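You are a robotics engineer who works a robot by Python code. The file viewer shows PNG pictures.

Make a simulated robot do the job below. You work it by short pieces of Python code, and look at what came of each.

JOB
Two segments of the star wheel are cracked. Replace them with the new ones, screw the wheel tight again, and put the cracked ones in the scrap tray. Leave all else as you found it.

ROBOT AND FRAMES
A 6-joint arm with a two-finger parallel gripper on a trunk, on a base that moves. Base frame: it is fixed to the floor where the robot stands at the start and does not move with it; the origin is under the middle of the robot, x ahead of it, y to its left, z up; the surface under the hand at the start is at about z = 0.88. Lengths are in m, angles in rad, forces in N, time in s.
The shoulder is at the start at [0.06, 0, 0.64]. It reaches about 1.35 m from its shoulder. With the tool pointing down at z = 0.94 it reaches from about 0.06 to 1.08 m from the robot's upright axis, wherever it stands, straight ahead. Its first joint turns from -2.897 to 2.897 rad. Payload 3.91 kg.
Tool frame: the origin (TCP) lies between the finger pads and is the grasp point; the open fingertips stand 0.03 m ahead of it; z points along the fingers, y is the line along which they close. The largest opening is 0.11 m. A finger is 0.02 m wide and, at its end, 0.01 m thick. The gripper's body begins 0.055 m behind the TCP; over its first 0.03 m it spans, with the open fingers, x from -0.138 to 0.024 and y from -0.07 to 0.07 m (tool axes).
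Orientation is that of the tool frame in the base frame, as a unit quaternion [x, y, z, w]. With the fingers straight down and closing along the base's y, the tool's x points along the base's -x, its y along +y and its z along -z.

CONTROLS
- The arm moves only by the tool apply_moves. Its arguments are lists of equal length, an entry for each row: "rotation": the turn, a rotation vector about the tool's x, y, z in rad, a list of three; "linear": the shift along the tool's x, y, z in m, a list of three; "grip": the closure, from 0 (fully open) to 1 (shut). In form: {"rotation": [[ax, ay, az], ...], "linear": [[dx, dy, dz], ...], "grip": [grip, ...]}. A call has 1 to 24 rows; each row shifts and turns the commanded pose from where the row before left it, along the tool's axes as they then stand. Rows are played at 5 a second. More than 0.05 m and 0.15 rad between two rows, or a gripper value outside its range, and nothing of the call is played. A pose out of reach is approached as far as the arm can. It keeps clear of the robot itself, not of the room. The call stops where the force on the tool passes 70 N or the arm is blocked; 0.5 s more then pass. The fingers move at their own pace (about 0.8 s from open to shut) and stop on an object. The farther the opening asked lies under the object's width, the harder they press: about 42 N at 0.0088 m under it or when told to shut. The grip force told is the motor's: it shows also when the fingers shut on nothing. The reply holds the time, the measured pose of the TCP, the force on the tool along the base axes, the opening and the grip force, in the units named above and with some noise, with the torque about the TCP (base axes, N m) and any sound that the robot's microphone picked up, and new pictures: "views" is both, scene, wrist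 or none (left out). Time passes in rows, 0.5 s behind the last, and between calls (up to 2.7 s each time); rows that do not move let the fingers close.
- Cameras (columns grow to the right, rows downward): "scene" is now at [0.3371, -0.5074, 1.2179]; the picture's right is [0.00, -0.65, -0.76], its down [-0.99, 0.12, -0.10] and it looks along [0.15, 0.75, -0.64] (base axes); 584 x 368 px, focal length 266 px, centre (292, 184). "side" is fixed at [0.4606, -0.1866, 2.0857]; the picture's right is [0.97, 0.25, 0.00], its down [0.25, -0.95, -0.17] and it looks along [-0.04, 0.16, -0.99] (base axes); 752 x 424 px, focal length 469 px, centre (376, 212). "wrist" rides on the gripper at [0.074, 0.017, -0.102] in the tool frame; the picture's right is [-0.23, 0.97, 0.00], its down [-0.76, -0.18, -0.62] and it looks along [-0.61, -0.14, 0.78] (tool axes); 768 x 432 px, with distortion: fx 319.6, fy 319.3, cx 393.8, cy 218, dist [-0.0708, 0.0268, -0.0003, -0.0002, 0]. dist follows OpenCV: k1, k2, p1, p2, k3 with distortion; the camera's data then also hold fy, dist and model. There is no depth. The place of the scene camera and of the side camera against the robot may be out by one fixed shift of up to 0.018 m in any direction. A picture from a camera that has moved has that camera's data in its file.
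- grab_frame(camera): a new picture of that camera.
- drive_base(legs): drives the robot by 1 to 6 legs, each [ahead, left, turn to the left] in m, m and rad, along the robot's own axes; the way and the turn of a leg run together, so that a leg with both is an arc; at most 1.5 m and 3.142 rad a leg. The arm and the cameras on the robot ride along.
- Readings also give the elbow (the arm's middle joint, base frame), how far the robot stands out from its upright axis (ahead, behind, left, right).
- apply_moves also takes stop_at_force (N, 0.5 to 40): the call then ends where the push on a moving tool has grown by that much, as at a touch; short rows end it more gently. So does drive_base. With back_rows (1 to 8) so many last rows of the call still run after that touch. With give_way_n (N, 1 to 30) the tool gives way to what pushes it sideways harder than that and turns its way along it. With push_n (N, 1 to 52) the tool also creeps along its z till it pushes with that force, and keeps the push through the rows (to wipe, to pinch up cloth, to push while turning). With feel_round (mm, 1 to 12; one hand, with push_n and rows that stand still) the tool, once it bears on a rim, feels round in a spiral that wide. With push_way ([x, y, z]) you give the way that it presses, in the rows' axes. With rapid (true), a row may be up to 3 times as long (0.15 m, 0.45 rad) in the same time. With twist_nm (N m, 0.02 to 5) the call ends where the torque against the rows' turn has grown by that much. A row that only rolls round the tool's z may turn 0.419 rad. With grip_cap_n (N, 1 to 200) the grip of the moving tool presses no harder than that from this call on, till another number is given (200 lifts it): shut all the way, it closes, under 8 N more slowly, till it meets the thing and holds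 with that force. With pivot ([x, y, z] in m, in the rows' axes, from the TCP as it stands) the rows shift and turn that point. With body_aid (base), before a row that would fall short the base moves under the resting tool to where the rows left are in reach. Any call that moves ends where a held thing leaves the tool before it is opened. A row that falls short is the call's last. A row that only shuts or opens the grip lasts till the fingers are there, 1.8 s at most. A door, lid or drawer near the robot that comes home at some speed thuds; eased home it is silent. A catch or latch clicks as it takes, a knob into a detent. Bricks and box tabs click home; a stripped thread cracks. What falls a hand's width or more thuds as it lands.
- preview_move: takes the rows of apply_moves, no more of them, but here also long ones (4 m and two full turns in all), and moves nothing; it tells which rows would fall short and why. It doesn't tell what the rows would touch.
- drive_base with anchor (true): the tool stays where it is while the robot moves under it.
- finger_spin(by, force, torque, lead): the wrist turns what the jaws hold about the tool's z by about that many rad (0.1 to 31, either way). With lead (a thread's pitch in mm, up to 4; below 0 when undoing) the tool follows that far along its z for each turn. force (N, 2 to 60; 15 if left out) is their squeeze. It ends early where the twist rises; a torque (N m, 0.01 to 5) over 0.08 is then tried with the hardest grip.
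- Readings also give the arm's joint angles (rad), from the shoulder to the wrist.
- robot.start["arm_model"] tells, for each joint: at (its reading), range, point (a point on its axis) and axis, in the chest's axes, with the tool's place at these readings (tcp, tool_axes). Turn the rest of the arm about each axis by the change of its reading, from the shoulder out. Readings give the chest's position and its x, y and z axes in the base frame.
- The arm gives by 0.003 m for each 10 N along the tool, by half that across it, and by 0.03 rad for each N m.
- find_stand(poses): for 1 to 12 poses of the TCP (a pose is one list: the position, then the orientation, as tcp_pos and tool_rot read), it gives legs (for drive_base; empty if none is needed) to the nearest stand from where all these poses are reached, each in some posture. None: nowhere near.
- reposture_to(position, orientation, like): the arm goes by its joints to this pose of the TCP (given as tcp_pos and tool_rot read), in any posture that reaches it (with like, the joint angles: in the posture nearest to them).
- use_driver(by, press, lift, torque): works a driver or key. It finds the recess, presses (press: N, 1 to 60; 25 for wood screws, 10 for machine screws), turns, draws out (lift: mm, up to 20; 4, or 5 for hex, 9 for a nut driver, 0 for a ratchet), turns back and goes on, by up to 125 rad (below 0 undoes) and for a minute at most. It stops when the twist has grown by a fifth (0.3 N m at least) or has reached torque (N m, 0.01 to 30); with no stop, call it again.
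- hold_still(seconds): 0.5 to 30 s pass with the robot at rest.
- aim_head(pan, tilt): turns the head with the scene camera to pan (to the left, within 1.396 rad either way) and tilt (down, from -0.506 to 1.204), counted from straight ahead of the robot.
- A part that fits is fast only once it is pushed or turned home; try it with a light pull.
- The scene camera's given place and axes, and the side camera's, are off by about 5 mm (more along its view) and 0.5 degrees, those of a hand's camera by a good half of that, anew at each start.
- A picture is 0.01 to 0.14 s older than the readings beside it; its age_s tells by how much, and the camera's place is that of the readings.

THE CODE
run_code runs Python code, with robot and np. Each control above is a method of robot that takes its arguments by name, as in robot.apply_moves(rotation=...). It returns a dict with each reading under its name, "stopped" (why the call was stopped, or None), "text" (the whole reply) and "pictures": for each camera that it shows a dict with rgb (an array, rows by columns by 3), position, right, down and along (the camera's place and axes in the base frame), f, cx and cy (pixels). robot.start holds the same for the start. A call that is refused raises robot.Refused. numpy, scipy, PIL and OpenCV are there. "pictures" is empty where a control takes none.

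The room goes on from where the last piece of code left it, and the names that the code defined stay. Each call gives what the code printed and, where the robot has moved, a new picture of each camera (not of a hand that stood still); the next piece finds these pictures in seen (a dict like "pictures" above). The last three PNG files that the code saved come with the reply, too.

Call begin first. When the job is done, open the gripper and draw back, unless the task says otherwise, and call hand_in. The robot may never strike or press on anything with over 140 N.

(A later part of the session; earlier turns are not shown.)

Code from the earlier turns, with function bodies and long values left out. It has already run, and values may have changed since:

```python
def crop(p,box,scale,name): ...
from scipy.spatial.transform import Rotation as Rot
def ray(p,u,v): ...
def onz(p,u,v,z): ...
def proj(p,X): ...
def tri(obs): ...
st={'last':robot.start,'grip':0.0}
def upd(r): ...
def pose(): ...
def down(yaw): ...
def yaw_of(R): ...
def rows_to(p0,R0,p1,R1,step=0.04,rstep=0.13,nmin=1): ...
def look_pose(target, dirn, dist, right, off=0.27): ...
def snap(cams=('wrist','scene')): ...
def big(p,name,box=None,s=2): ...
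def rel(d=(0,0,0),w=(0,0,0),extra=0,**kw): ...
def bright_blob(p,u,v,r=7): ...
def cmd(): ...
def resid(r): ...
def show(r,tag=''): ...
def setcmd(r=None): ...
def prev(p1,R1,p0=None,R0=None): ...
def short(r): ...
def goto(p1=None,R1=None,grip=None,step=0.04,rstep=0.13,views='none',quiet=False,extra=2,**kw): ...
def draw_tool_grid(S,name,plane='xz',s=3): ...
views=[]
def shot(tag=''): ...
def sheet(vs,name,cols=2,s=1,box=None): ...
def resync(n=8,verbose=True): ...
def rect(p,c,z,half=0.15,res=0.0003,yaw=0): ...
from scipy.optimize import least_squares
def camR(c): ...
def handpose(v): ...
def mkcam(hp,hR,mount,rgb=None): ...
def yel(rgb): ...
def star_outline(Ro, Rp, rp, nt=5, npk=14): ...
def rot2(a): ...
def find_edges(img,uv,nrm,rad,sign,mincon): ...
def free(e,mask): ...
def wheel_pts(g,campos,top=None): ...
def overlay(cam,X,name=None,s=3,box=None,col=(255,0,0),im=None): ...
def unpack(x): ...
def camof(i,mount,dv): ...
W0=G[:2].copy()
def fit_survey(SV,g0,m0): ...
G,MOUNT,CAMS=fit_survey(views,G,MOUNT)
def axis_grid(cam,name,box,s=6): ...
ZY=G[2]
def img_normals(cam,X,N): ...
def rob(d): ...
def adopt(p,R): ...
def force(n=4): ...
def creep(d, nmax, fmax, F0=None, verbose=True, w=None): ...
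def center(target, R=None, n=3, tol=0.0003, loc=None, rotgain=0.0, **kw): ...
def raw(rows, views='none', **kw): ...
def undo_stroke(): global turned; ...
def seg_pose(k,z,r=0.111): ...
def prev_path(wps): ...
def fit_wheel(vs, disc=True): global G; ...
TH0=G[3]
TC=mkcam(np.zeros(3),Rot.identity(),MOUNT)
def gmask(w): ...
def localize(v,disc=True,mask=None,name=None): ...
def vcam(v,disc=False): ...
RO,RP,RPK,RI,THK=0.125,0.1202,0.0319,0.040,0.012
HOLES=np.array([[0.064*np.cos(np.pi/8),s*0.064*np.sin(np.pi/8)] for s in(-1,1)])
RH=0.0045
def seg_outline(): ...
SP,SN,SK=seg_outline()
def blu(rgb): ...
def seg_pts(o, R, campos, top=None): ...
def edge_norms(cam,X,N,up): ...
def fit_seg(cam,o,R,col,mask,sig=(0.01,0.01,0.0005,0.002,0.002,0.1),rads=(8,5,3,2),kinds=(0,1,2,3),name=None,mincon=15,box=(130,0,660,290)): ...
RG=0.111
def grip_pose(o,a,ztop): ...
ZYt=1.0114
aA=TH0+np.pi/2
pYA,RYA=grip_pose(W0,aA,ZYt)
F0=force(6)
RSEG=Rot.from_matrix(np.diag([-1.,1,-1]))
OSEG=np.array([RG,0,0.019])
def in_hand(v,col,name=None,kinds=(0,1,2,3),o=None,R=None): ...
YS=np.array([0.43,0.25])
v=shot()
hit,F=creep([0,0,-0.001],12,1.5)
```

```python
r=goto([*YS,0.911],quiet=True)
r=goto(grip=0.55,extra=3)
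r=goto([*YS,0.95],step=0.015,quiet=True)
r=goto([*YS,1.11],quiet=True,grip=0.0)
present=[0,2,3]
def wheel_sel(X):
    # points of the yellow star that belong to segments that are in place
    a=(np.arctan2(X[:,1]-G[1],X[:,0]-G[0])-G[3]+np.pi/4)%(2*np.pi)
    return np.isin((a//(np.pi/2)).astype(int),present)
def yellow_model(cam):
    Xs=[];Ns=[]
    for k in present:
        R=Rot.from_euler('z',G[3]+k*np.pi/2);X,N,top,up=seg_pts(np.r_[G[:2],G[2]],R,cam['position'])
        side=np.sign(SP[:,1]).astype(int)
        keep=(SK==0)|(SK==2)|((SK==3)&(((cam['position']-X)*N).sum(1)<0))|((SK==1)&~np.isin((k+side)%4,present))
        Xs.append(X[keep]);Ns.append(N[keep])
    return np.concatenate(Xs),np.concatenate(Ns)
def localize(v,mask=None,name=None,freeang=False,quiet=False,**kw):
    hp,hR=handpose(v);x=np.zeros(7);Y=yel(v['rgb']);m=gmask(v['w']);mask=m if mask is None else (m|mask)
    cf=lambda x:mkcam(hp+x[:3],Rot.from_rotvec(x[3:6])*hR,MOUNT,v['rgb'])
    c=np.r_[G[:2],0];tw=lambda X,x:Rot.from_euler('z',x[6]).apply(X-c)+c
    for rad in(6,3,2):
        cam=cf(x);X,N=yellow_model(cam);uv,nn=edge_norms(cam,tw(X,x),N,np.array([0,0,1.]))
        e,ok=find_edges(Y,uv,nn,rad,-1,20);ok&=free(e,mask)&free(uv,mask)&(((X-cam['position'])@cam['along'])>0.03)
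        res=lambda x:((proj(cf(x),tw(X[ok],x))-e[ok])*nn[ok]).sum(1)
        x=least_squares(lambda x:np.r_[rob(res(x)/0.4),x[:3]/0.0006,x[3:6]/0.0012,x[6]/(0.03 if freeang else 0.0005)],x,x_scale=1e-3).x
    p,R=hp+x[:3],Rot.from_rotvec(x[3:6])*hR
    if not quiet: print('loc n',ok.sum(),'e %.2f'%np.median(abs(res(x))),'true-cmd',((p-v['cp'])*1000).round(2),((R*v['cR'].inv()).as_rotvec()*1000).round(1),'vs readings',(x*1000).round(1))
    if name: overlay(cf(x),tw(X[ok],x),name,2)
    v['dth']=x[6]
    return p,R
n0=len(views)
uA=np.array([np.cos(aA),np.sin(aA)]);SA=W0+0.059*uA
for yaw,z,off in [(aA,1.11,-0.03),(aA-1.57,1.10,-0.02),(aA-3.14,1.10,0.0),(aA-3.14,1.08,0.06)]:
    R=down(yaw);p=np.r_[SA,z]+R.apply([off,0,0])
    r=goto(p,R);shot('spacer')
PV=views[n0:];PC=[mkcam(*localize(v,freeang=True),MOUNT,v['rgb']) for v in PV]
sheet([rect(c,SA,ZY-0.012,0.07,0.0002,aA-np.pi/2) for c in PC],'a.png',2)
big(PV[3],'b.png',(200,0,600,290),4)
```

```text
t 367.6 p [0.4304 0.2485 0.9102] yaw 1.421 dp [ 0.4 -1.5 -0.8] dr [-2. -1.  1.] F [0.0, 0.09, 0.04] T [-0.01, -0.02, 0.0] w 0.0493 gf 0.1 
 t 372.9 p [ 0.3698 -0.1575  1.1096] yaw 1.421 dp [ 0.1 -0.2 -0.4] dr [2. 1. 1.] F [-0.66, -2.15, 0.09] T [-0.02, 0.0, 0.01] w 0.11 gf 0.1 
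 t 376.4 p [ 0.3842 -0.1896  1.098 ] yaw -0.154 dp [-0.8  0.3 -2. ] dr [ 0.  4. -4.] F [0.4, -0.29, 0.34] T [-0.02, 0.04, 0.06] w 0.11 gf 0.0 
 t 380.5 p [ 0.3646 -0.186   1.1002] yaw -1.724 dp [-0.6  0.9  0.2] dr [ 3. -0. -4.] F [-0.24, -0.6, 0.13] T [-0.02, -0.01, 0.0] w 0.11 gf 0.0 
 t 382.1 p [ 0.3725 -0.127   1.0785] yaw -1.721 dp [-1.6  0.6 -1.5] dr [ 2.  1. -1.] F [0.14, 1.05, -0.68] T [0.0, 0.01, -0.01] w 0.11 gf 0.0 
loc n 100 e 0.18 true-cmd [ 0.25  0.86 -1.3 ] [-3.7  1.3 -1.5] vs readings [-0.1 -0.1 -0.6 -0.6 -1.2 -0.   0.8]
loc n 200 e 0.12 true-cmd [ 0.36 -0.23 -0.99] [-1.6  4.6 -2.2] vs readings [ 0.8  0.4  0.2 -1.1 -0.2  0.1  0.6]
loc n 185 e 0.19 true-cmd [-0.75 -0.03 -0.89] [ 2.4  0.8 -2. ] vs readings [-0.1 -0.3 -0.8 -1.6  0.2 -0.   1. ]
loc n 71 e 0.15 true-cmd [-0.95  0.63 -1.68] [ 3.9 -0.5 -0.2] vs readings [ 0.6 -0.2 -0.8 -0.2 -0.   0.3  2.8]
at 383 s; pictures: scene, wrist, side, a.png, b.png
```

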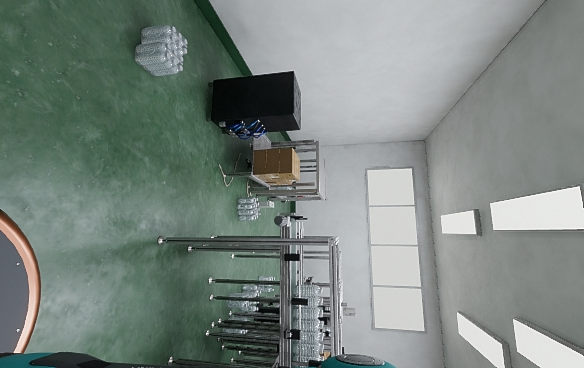

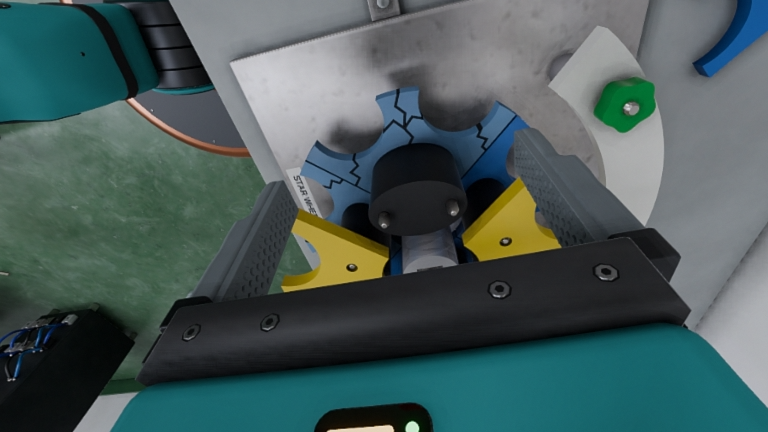

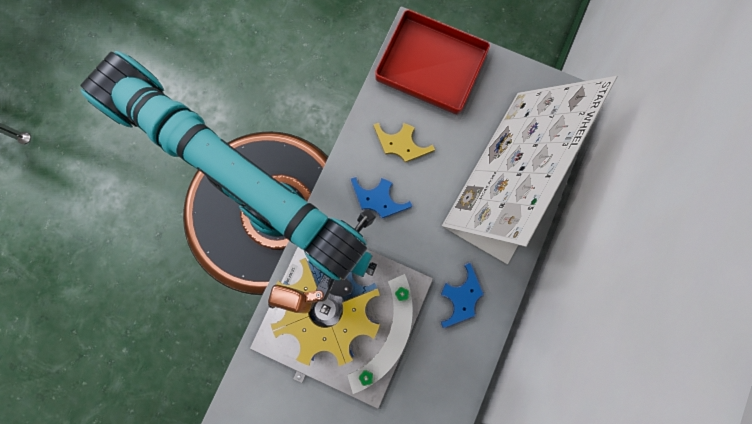

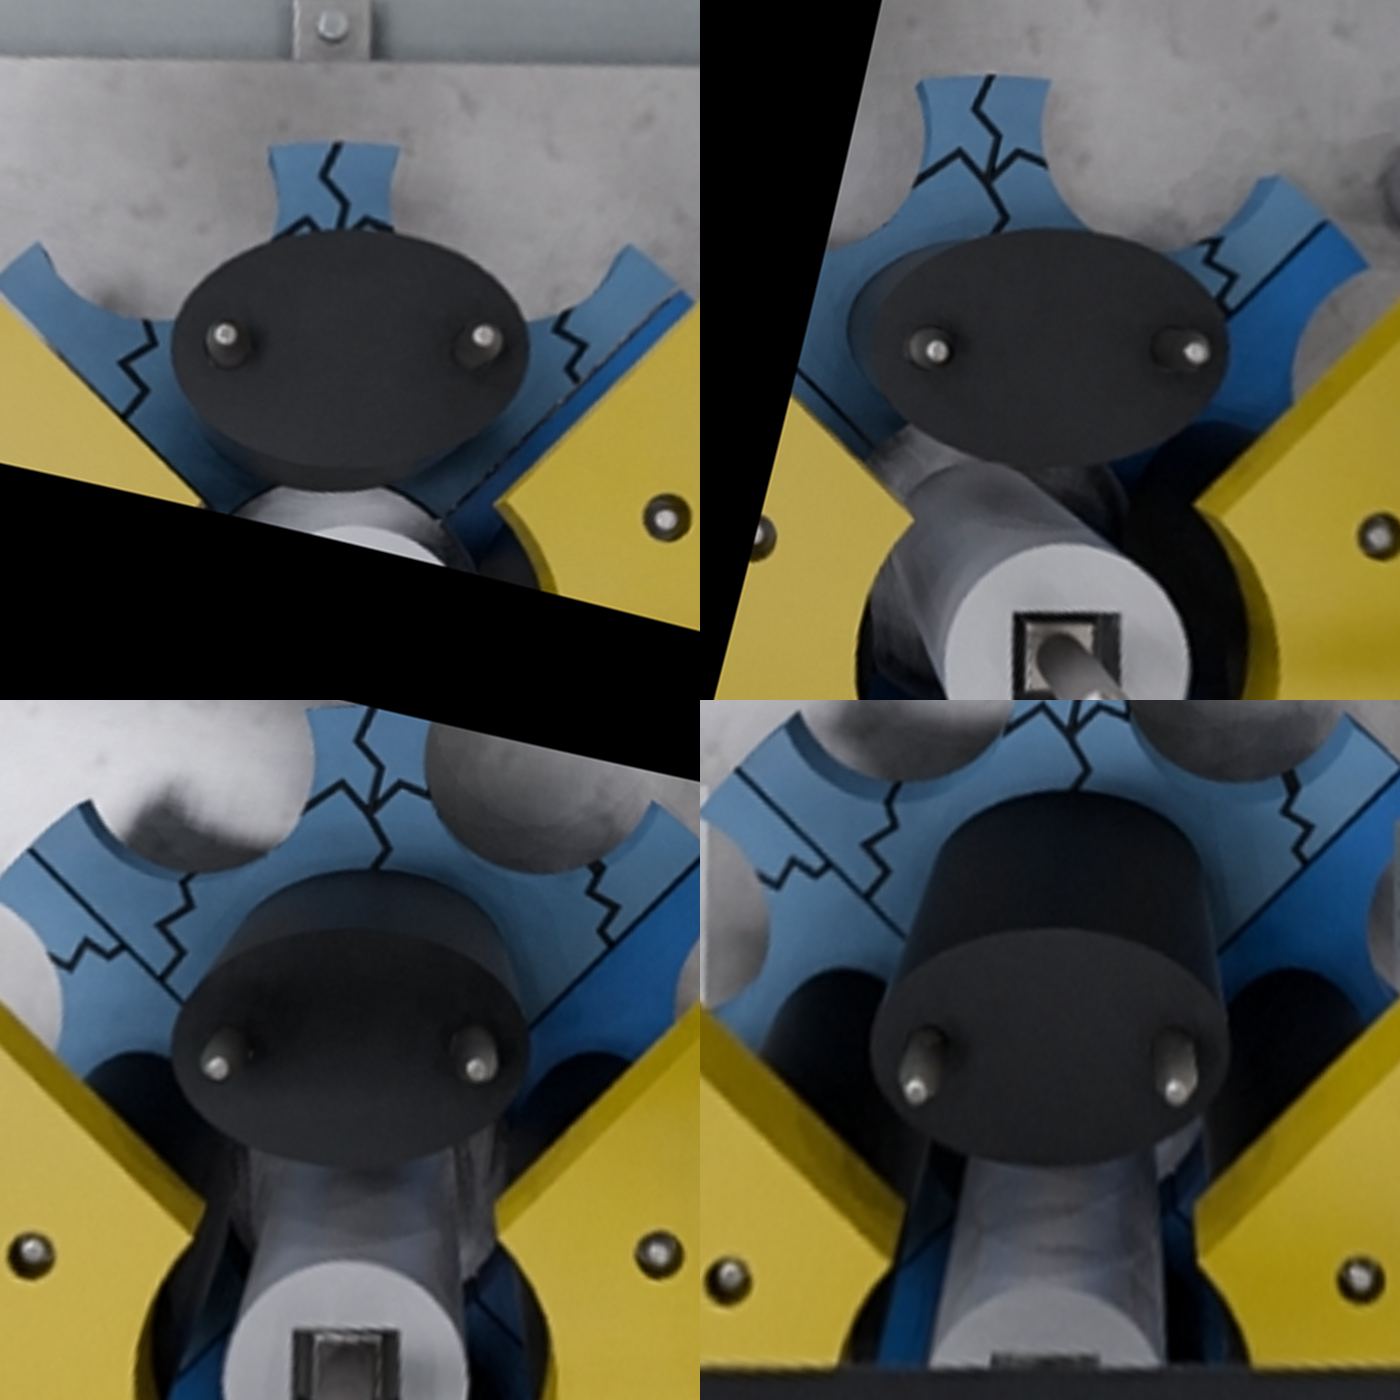

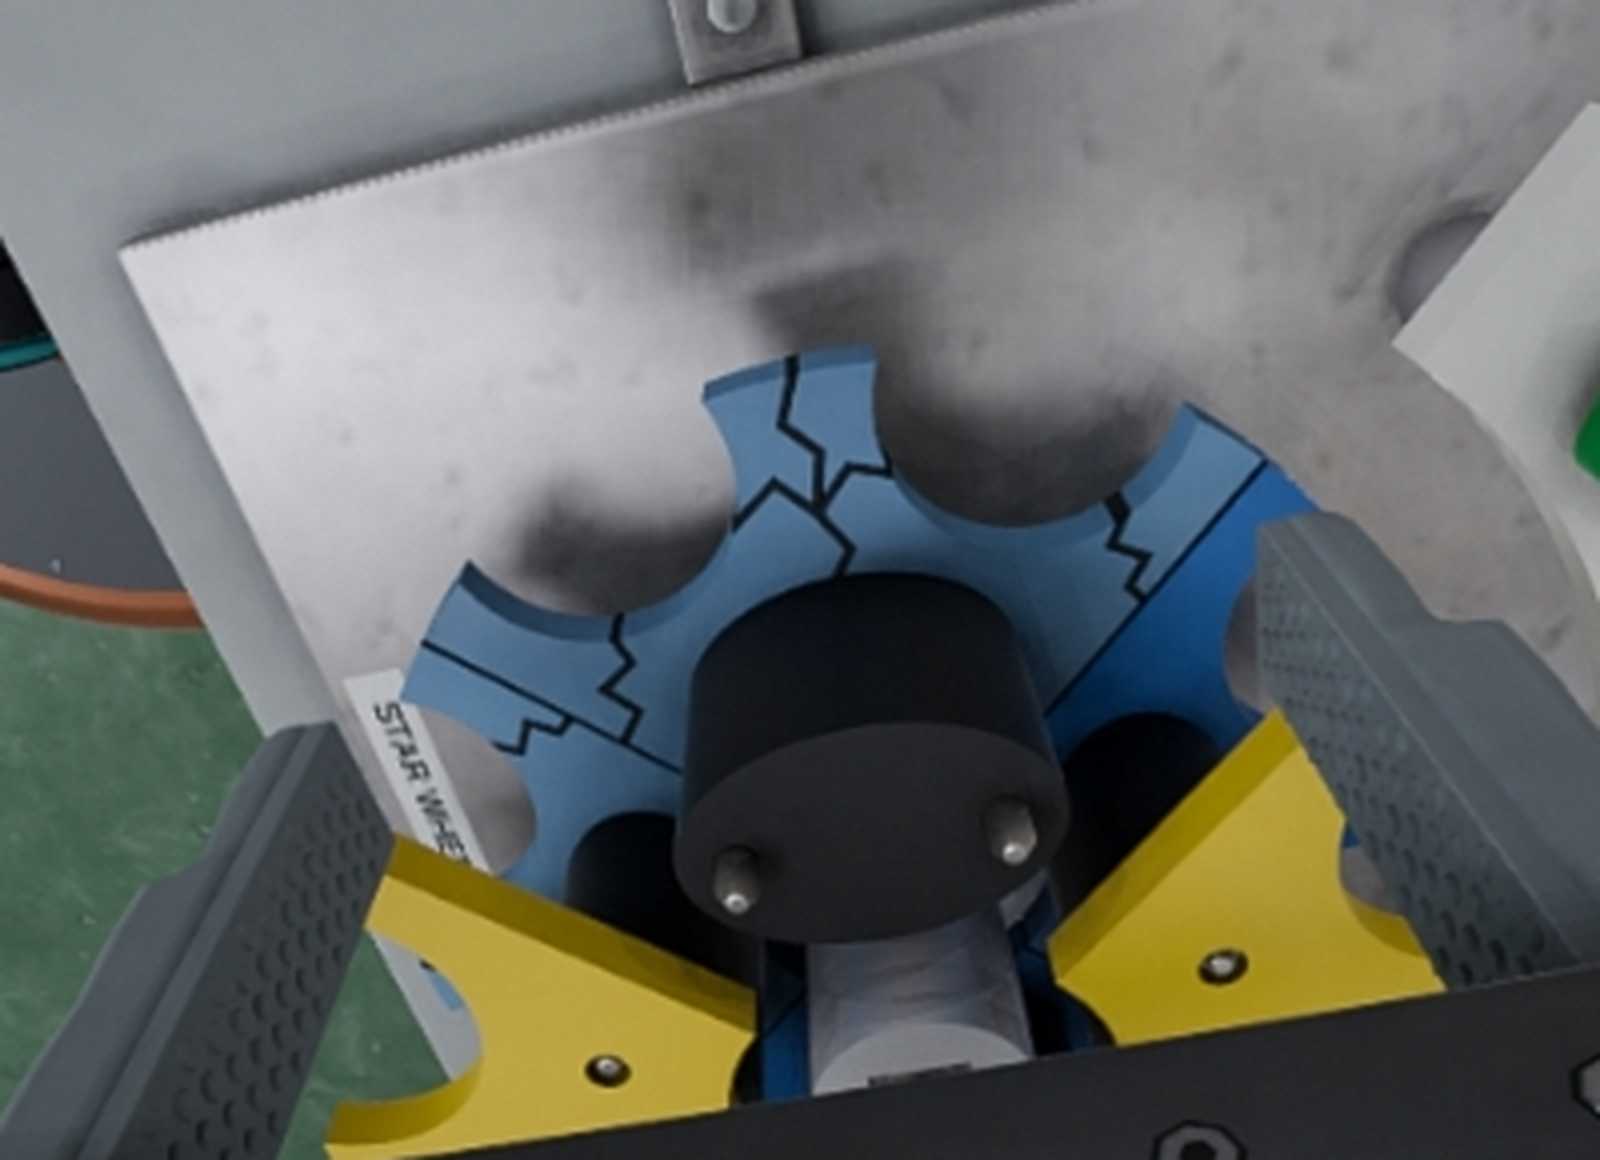

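```python
def onx(uv,x):
    o,d=ray(TC,*uv);return o+d*(x-o[0])/d[0]
for uv in [(514.5,131.5),(525,128),(535,129),(548,140),(557,154),(575,155),(588,168),(598,183),(645,226),(610,236),(655,229),(680,254)]:
    print(uv,onx(uv,0.01).round(4))
for uv in [(283,181),(272,181),(265,187),(250,216),(235,222),(222,248),(190,296),(175,300),(159,324)]:
    print(uv,onx(uv,0.01).round(4))
# pin tips
obs1=[];obs2=[]
for c in PC:
    for s,o in((-1,obs1),(1,obs2)):
        X=np.r_[W0+rot2(aA)@HOLES[(s+1)//2],1.010];u=proj(c,X)[0]
        g=c['rgb'].astype(float).mean(2);r_=5;u0,v0=int(round(u[0])),int(round(u[1]));pt=g[v0-r_:v0+r_+1,u0-r_:u0+r_+1];w=np.clip(pt-110,0,40);yy,xx=np.mgrid[-r_:r_+1,-r_:r_+1]
        o.append((c,u0+(w*xx).sum()/w.sum(),v0+(w*yy).sum()/w.sum()))
for o in(obs1,obs2):
    X,e=tri(o);print(X,e,rot2(-aA)@(X[:2]-W0))
big(PV[3],'a.png',(480,100,720,300),6)
```

```text
(514.5, 131.5) [0.01   0.0557 0.0291]
(525, 128) [0.01   0.0608 0.0304]
(535, 129) [0.01   0.0642 0.0276]
(548, 140) [0.01   0.0654 0.0157]
(557, 154) [0.01   0.0642 0.0038]
(575, 155) [0.01   0.0696 0.0007]
(588, 168) [ 0.01    0.0698 -0.0091]
(598, 183) [ 0.01    0.0686 -0.0185]
(645, 226) [ 0.01    0.0702 -0.0408]
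(610, 236) [ 0.01    0.0602 -0.0422]
(655, 229) [ 0.01    0.0717 -0.0425]
(680, 254) [ 0.01    0.0718 -0.0519]
(283, 181) [ 0.01   -0.0555  0.0288]
(272, 181) [ 0.01   -0.0623  0.0314]
(265, 187) [ 0.01   -0.0646  0.0267]
(250, 216) [ 0.01   -0.0637  0.0032]
(235, 222) [ 0.01   -0.0701  0.0009]
(222, 248) [ 0.01   -0.0687 -0.0156]
(190, 296) [ 0.01   -0.0704 -0.0387]
(175, 300) [ 0.01   -0.076  -0.0394]
(159, 324) [ 0.01   -0.0763 -0.0488]
[ 0.3895 -0.1901  1.0093] [0.0001, 0.0002, 0.0003, 0.0] [ 0.0595 -0.0245]
[ 0.3409 -0.1825  1.0091] [0.0001, 0.0001, 0.0001, 0.0001] [0.0597 0.0247]
at 383 s; pictures: a.png
```

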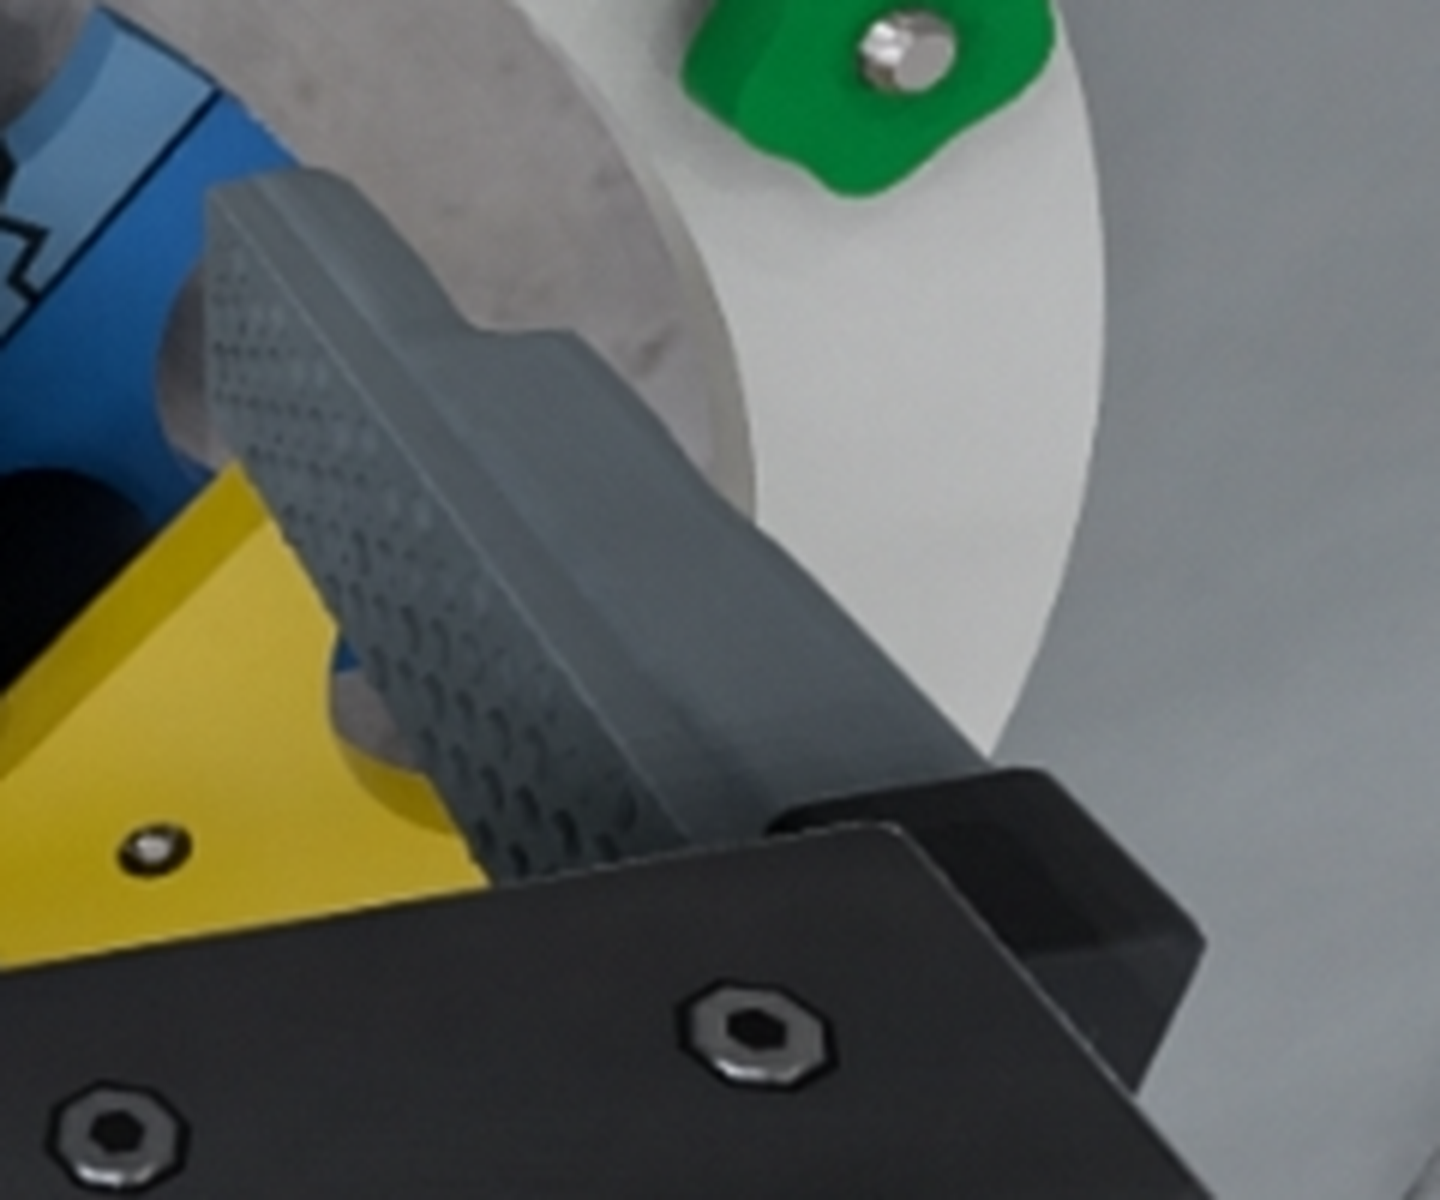

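```python
def polar(a,r,z): return np.r_[W0+r*np.array([np.cos(a),np.sin(a)]),z]
RSP=0.0645;ZSP=1.016
r=goto(polar(aA,0.08,1.12),down(aA-1.57),quiet=True)
r=goto(polar(aA,RSP,1.10),down(aA),grip=0.275)
r=goto(polar(aA,RSP,1.05),down(aA),step=0.015,quiet=True)
center(polar(aA,RSP,1.05),down(aA),n=2,tol=0.0005,freeang=True)
F0=force(6)
hit,F=creep([0,0,-0.00425],8,2.0,F0,verbose=False);print(hit,F,st['cp'])
v=shot();localize(v,freeang=True,name='a.png')
```

```text
t 388.7 p [ 0.3652 -0.1824  1.1006] yaw 1.425 dp [-0.8 -0.9  0.6] dr [-6.  0.  5.] F [0.0, 0.03, -0.43] T [0.01, -0.03, 0.01] w 0.0796 gf 0.2 
loc n 119 e 0.18 true-cmd [-1.39  0.6  -0.18] [-5.3 -1.2  3.3] vs readings [ 0.2  0.8 -0.1 -0.7 -1.4  0.   2.7]
loc n 124 e 0.20 true-cmd [ 0.21 -0.11  0.13] [-5.2 -1.6  2.5] vs readings [ 0.3  0.1 -0.9 -0.7 -1.1  0.1  2.3]
False [-0.19  0.04 -0.12] [ 0.366  -0.1815  1.016 ]
loc n 102 e 0.14 true-cmd [ 0.53 -0.2  -0.32] [-5.7 -1.6  3. ] vs readings [ 0.1  0.5 -0.3 -1.3 -1.1  0.   2.1]
at 403 s; pictures: scene, wrist, side, a.png
```

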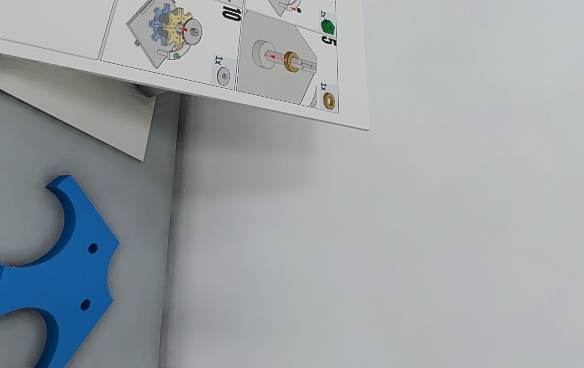

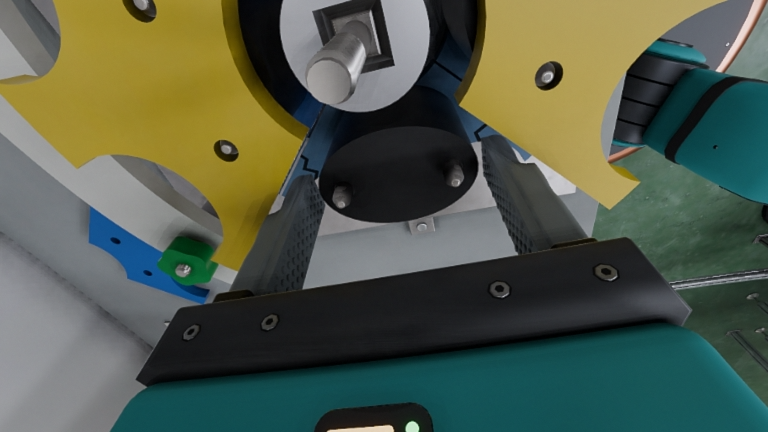

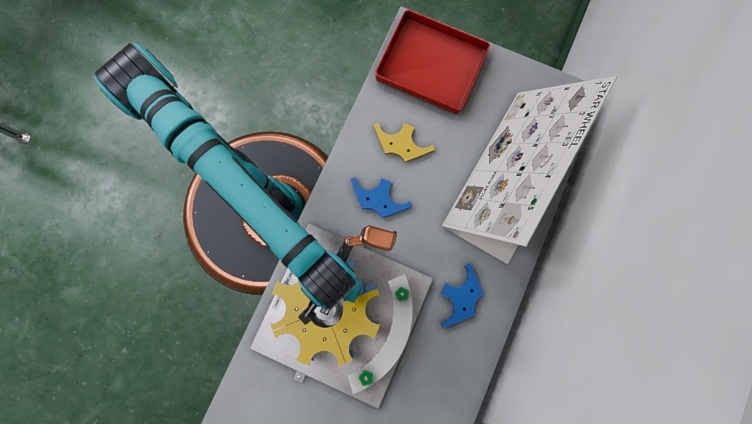

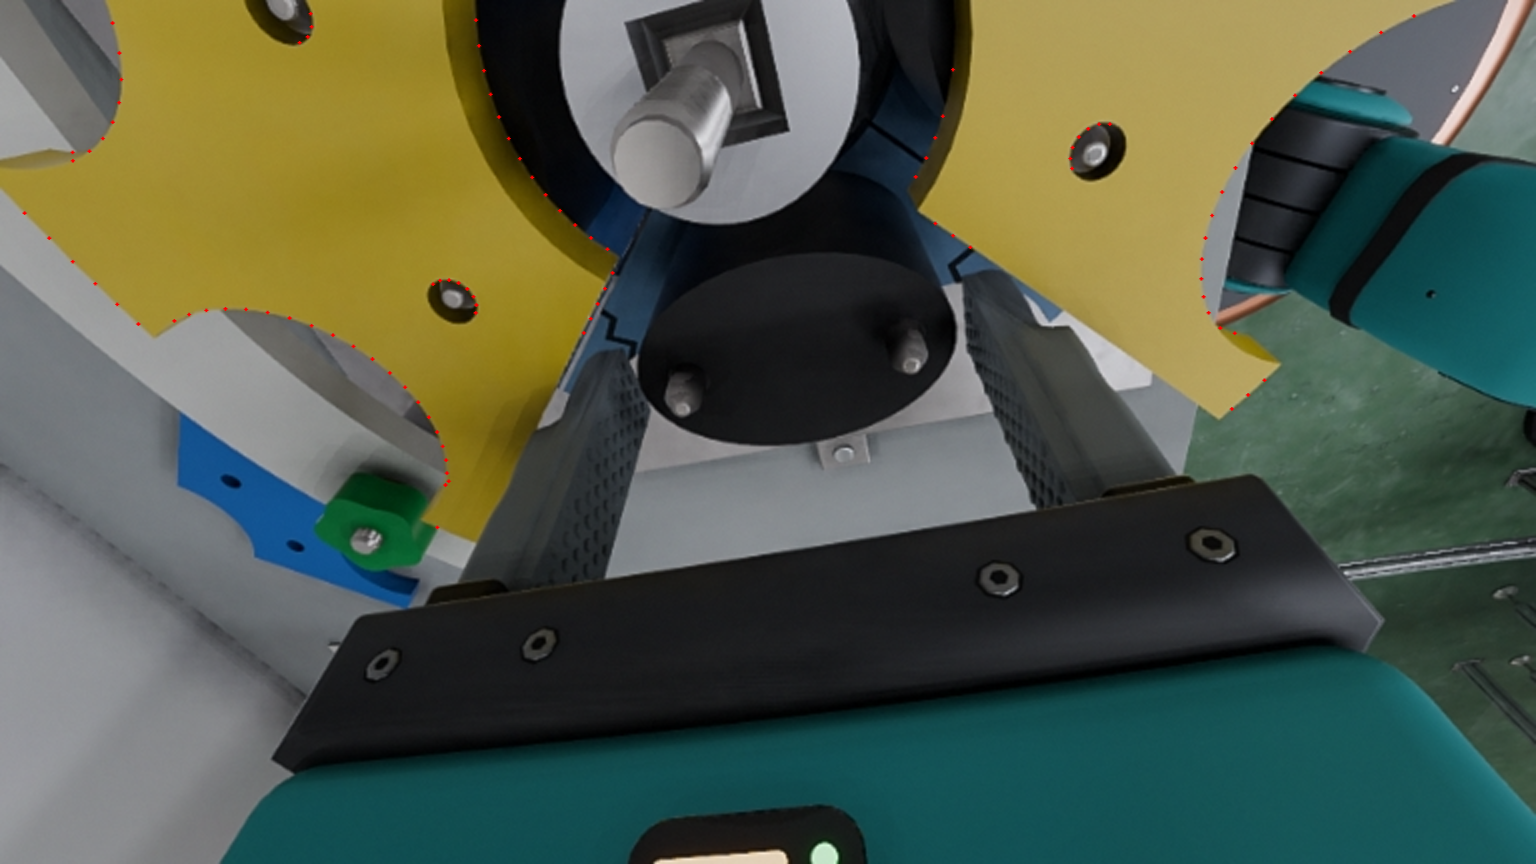

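```python
G[3]+=0.002;TH0=G[3]
F0=force(6);print(F0)
r=goto(grip=1.0,extra=6);v=shot('SA gripped');SA_GRIP=v;localize(v,freeang=True)
def pull_up(total,step,fmax,F0):
    n=int(round(total/step))
    for i in range(n):
        p,R=cmd();r=goto(p+[0,0,step],step=0.003,quiet=True,extra=4);F=np.array(r['mean force'])-F0;print('  ',r['tcp_pos'],F.round(1),r['torque'],r['grip_width'])
        if np.linalg.norm(F)>fmax or r['stopped']: return False
    return True
ok=pull_up(0.006,0.002,8,F0) and pull_up(0.072,0.006,8,F0)
v=shot('SA up');SA_UP=v;localize(v,freeang=True,name='a.png')
```

```text
[ 0.03 -0.03  0.11]
 t 405.6 p [ 0.3661 -0.1832  1.0165] yaw 1.424 dp [ 0.1 -1.7  0.5] dr [-6.  0.  4.] F [-0.24, -0.13, 0.05] T [0.03, -0.05, 0.01] w 0.0711 gf 42.0 
loc n 116 e 0.15 true-cmd [ 0.55 -0.09 -0.25] [-5.6 -1.8  2.9] vs readings [ 0.1  0.5 -0.3 -1.1 -1.3  0.   0.7]
   [0.3677, -0.1822, 1.0173] [-0.4  0.  -2.4] [-0.01, -0.02, 0.02] 0.0711
   [0.3672, -0.1813, 1.0197] [-0.2 -0.  -2.3] [0.02, -0.01, 0.01] 0.0711
   [0.3677, -0.1821, 1.0199] [-0.1  0.1 -2.1] [0.01, 0.01, 0.01] 0.0711
   [0.3666, -0.1809, 1.0264] [-0.4  0.2 -2.4] [0.02, -0.03, 0.02] 0.0711
   [0.366, -0.1829, 1.0327] [ 0.   0.3 -2.1] [0.01, 0.0, 0.01] 0.0711
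   [0.3676, -0.1826, 1.0404] [-0.1  0.4 -2.3] [0.02, -0.01, 0.0] 0.0711
   [0.3672, -0.1825, 1.0461] [-0.  -0.2 -2.2] [0.02, 0.02, 0.01] 0.0711
   [0.3677, -0.1825, 1.0521] [-0.4 -0.2 -2.2] [0.0, -0.02, -0.01] 0.0711
   [0.3663, -0.1827, 1.0581] [-0.   0.  -2.4] [0.02, 0.04, 0.01] 0.0711
   [0.3663, -0.1831, 1.0643] [ 0.1  0.1 -2.4] [0.03, -0.04, -0.03] 0.0711
   [0.3653, -0.1813, 1.0703] [-0.   0.2 -1.9] [0.0, 0.02, 0.04] 0.0711
   [0.366, -0.1823, 1.0747] [-0.2 -0.1 -2.2] [0.04, 0.03, 0.0] 0.0711
   [0.3662, -0.1824, 1.0808] [-0.3  0.  -2. ] [0.02, -0.02, 0.02] 0.0711
   [0.3664, -0.1824, 1.0875] [-0.4 -0.1 -2.2] [0.02, -0.03, 0.01] 0.0711
   [0.3661, -0.1817, 1.094] [-0.1  0.1 -2.2] [0.0, -0.03, 0.0] 0.0711
loc n 135 e 0.19 true-cmd [ 0.69  0.03 -0.47] [-5.5 -0.3  3.6] vs readings [ 1.   0.2  0.  -0.3 -1.5  0.2 -0.1]
at 426 s; pictures: scene, wrist, side, a.png
```

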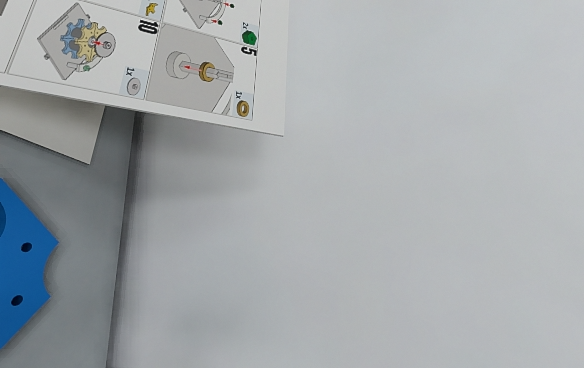

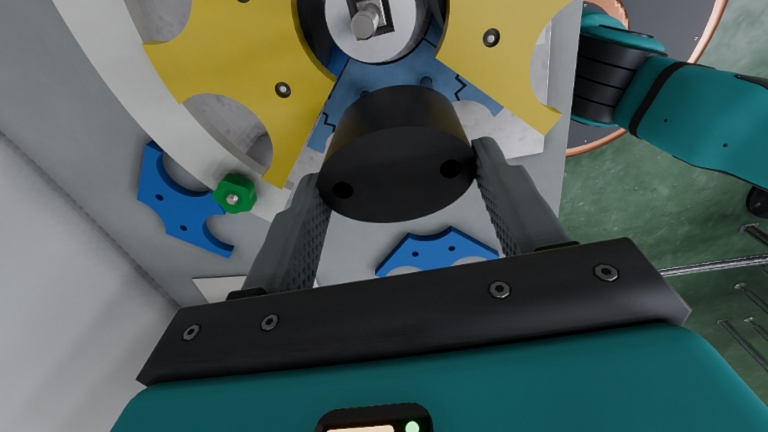

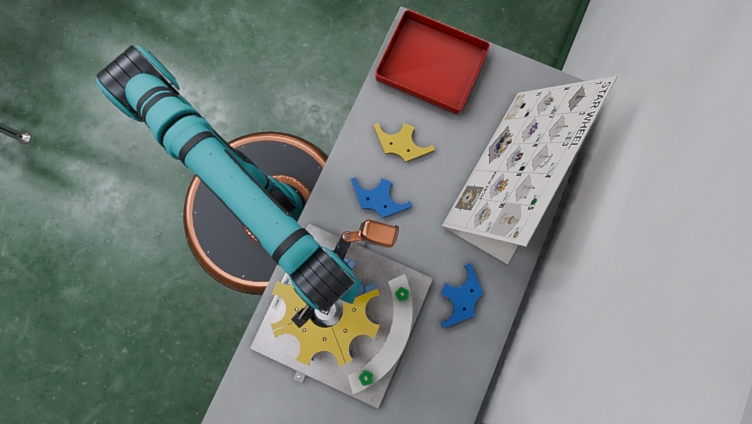

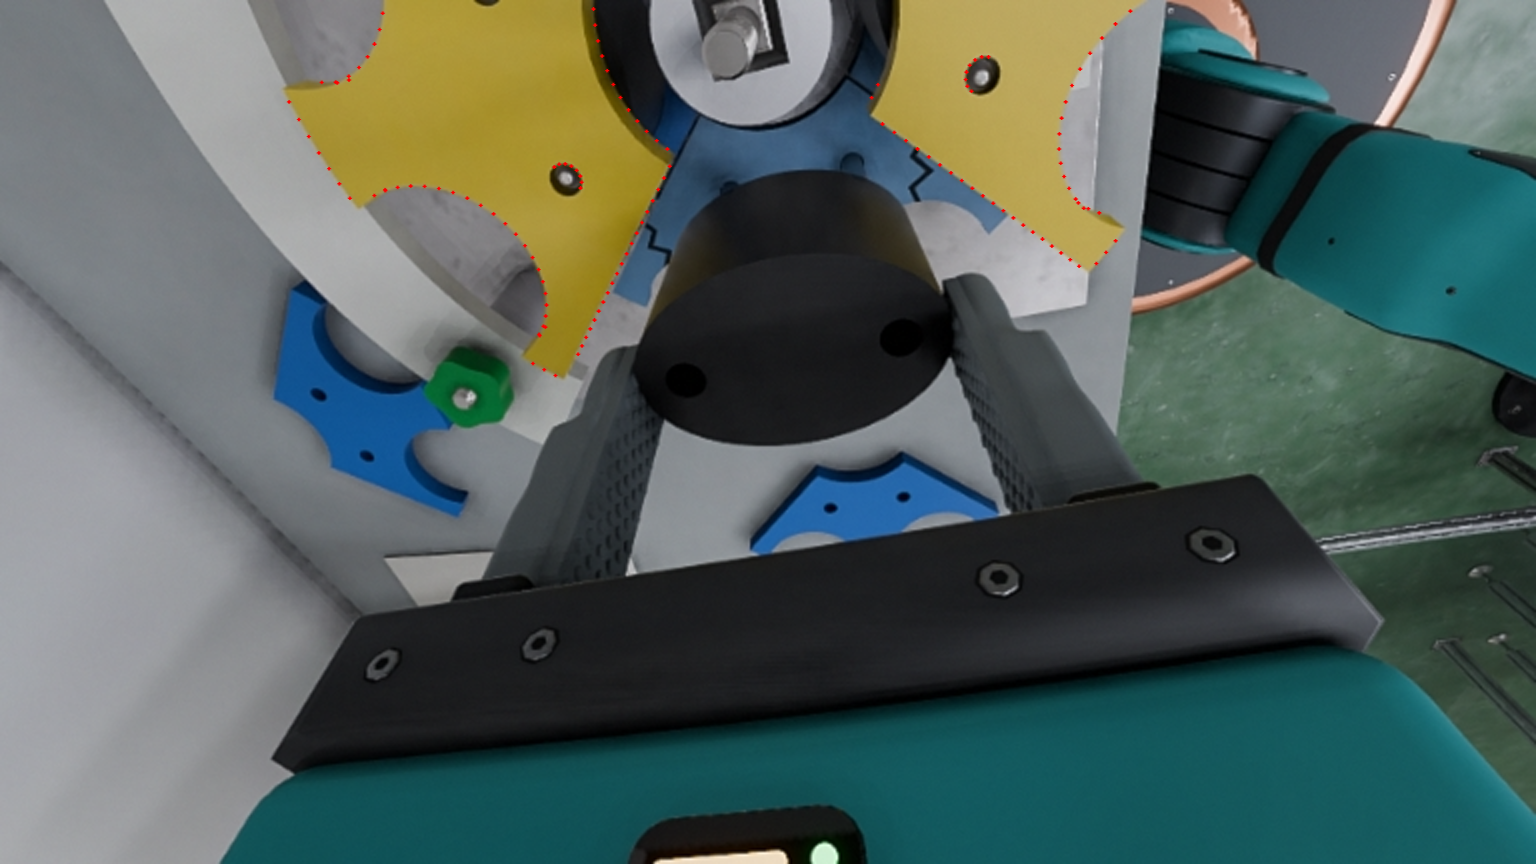

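```python
SS=np.array([0.28,-0.56]);ySS=0.0
r=goto(polar(aA,RSP,1.17),step=0.02,quiet=True)
r=goto([*SS,1.17],down(ySS),step=0.03)
r=goto([*SS,0.963],step=0.025)
hit,F=creep([0,0,-0.001],14,3.0)
assert hit
r=goto(cmd()[0]+[0,0,0.001],quiet=True);SS_z=cmd()[0][2]
VS=shot('spacer held on table')
r=goto(grip=0.2,extra=3)
r=goto([*SS,1.0],step=0.015,quiet=True)
v=shot();big(v,'a.png',(200,0,600,290),3)
r=goto([*SS,1.15],quiet=True)
```

```text
t 431.1 p [ 0.2816 -0.5624  1.1696] yaw 0.002 dp [ 1.6 -2.4 -0.4] dr [0. 0. 2.] F [-0.26, -0.55, -1.93] T [-0.03, 0.0, 0.01] w 0.0711 gf 41.7 
 t 433.4 p [ 0.2805 -0.5596  0.9624] yaw 0.002 dp [ 0.5  0.4 -0.6] dr [0. 0. 2.] F [0.37, -0.21, -3.16] T [-0.01, 0.0, 0.0] w 0.0711 gf 42.3 
  z 0.9620 read [0.2812, -0.5596, 0.9616] dF [-0.2  0.3 -0. ] T [-0.01, -0.03, 0.0] w 0.0711
  z 0.9610 read [0.2804, -0.5603, 0.9619] dF [ 0.6  0.4 -0.4] T [0.01, 0.0, -0.03] w 0.0711
  z 0.9600 read [0.2801, -0.56, 0.9602] dF [-0.  -0.3 -0.4] T [0.01, -0.01, -0.01] w 0.0711
  z 0.9590 read [0.2805, -0.5599, 0.9595] dF [ 0.  -0.5 -0.5] T [0.03, 0.0, 0.01] w 0.0711
  z 0.9580 read [0.2813, -0.5595, 0.957] dF [ 0.3  0.  -0.2] T [0.01, 0.01, -0.01] w 0.0711
  z 0.9570 read [0.2798, -0.5608, 0.9566] dF [-0.   0.  -0.2] T [0.05, -0.02, 0.01] w 0.0711
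  z 0.9560 read [0.2798, -0.5608, 0.9562] dF [0.3 0.  0.9] T [-0.07, 0.03, 0.02] w 0.0711
  z 0.9550 read [0.2798, -0.5607, 0.9561] dF [ 0.7 -0.   2.5] T [-0.06, 0.03, 0.0] w 0.0711
  z 0.9540 read [0.2799, -0.5607, 0.9561] dF [1.2 0.2 5.2] T [-0.08, 0.07, 0.02] w 0.0711
 t 447.0 p [ 0.2803 -0.5611  0.9554] yaw 0.004 dp [ 0.3 -1.1  0.4] dr [-2.  4.  4.] F [0.02, -0.04, 0.16] T [0.02, -0.01, -0.01] w 0.0883 gf 0.1
at 450 s; pictures: scene, wrist, side, a.png
```

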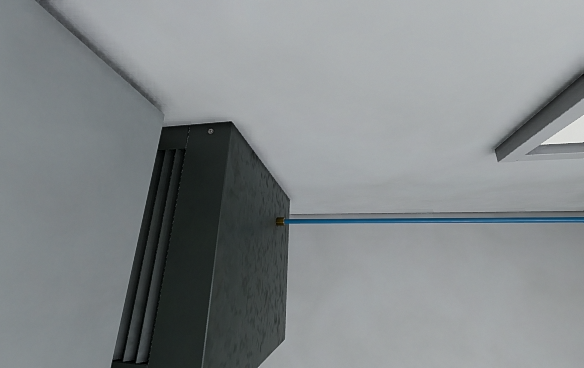

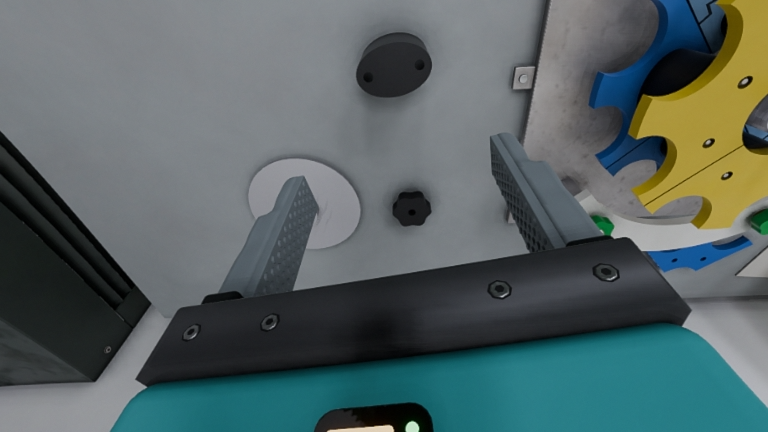

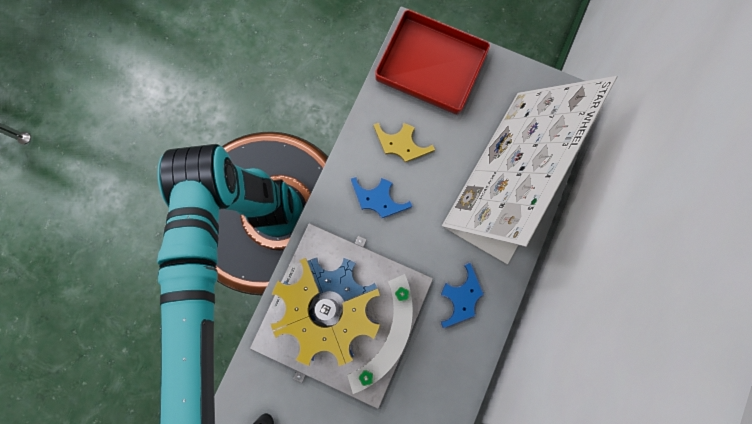

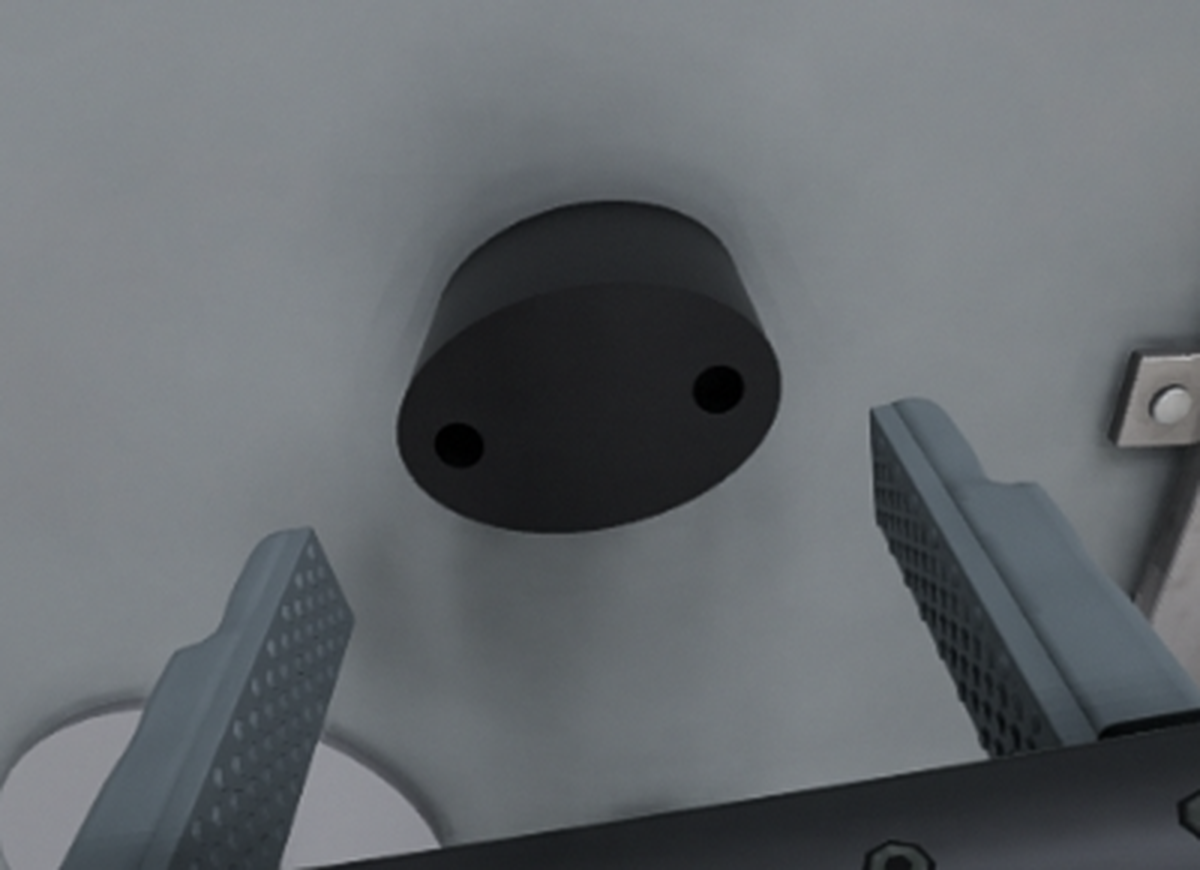

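```python
aA=G[3]+np.pi/2;ZBt=ZYt-0.072
pBA,RBA=grip_pose(W0,aA,ZBt)
r=goto(np.r_[pBA[:2],1.15],RBA,grip=0.55)
r=goto(np.r_[pBA[:2],1.04],RBA,step=0.025,quiet=True)
v=shot();p,R=localize(v,freeang=True)
cam=mkcam(p,R,MOUNT,v['rgb'])
o,Rs=fit_seg(cam,np.r_[W0,G[2]-0.072],Rot.from_euler('z',aA),blu,gmask(v['w']),sig=(0.001,0.001,0.001,0.002,0.002,0.02),rads=(4,3,2),kinds=(0,),name='a.png')
print(o,Rs.as_euler('xyz'),aA)
center(np.r_[pBA[:2],1.04],RBA,n=2,tol=0.0005,freeang=True)
r=goto(np.r_[pBA[:2],pBA[2]+0.03],RBA,step=0.01,quiet=True)
F0=force(6)
hit,F=creep([0,0,-0.003],10,2.0,F0,verbose=False);print(hit,F,st['cp'])
v=shot();localize(v,freeang=True,name='b.png')
```

```text
t 453.4 p [ 0.3723 -0.1362  1.15  ] yaw 1.424 dp [-0.5 -0.7  0. ] dr [-4.  2.  2.] F [0.22, 0.73, -0.11] T [0.01, 0.02, 0.0] w 0.049 gf 0.0 
loc n 71 e 0.26 true-cmd [0.88 0.41 0.09] [-3.4  0.4  1.4] vs readings [ 0.3 -0.1 -0.8 -1.1 -1.1  0.1  0.7]
seg n 57 med|e| 0.07 out 1 delta [ 0.4 -0.4 -0.   0.6  0.2 -5.2]
[ 0.3564 -0.2449  0.9389] [0.0006 0.0002 1.4167] 1.4218765992597262
loc n 70 e 0.26 true-cmd [0.9  0.4  0.16] [-3.4  0.5  1.4] vs readings [ 0.3 -0.1 -0.8 -1.  -1.   0.2  0.6]
loc n 73 e 0.26 true-cmd [-0.05  0.01 -0.69] [-4.7  0.9  1.9] vs readings [ 0.7  0.3  0.2 -1.2 -1.3  0.3  1.3]
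False [ 0.41 -0.07 -0.01] [ 0.3728 -0.1355  0.9584]
code17:47: RuntimeWarning: invalid value encountered in cast
  def free(e,mask): return mask[np.clip(e[:,1].round().astype(int),0,431),np.clip(e[:,0].round().astype(int),0,767)]==0
loc n 42 e 0.13 true-cmd [ 0.07 -0.48 -0.21] [-3.7  2.3  0.8] vs readings [ 0.6  0.4  0.1 -1.1  0.4  0.2 -1.3]
at 473 s; pictures: scene, wrist, side, a.png, b.png
```

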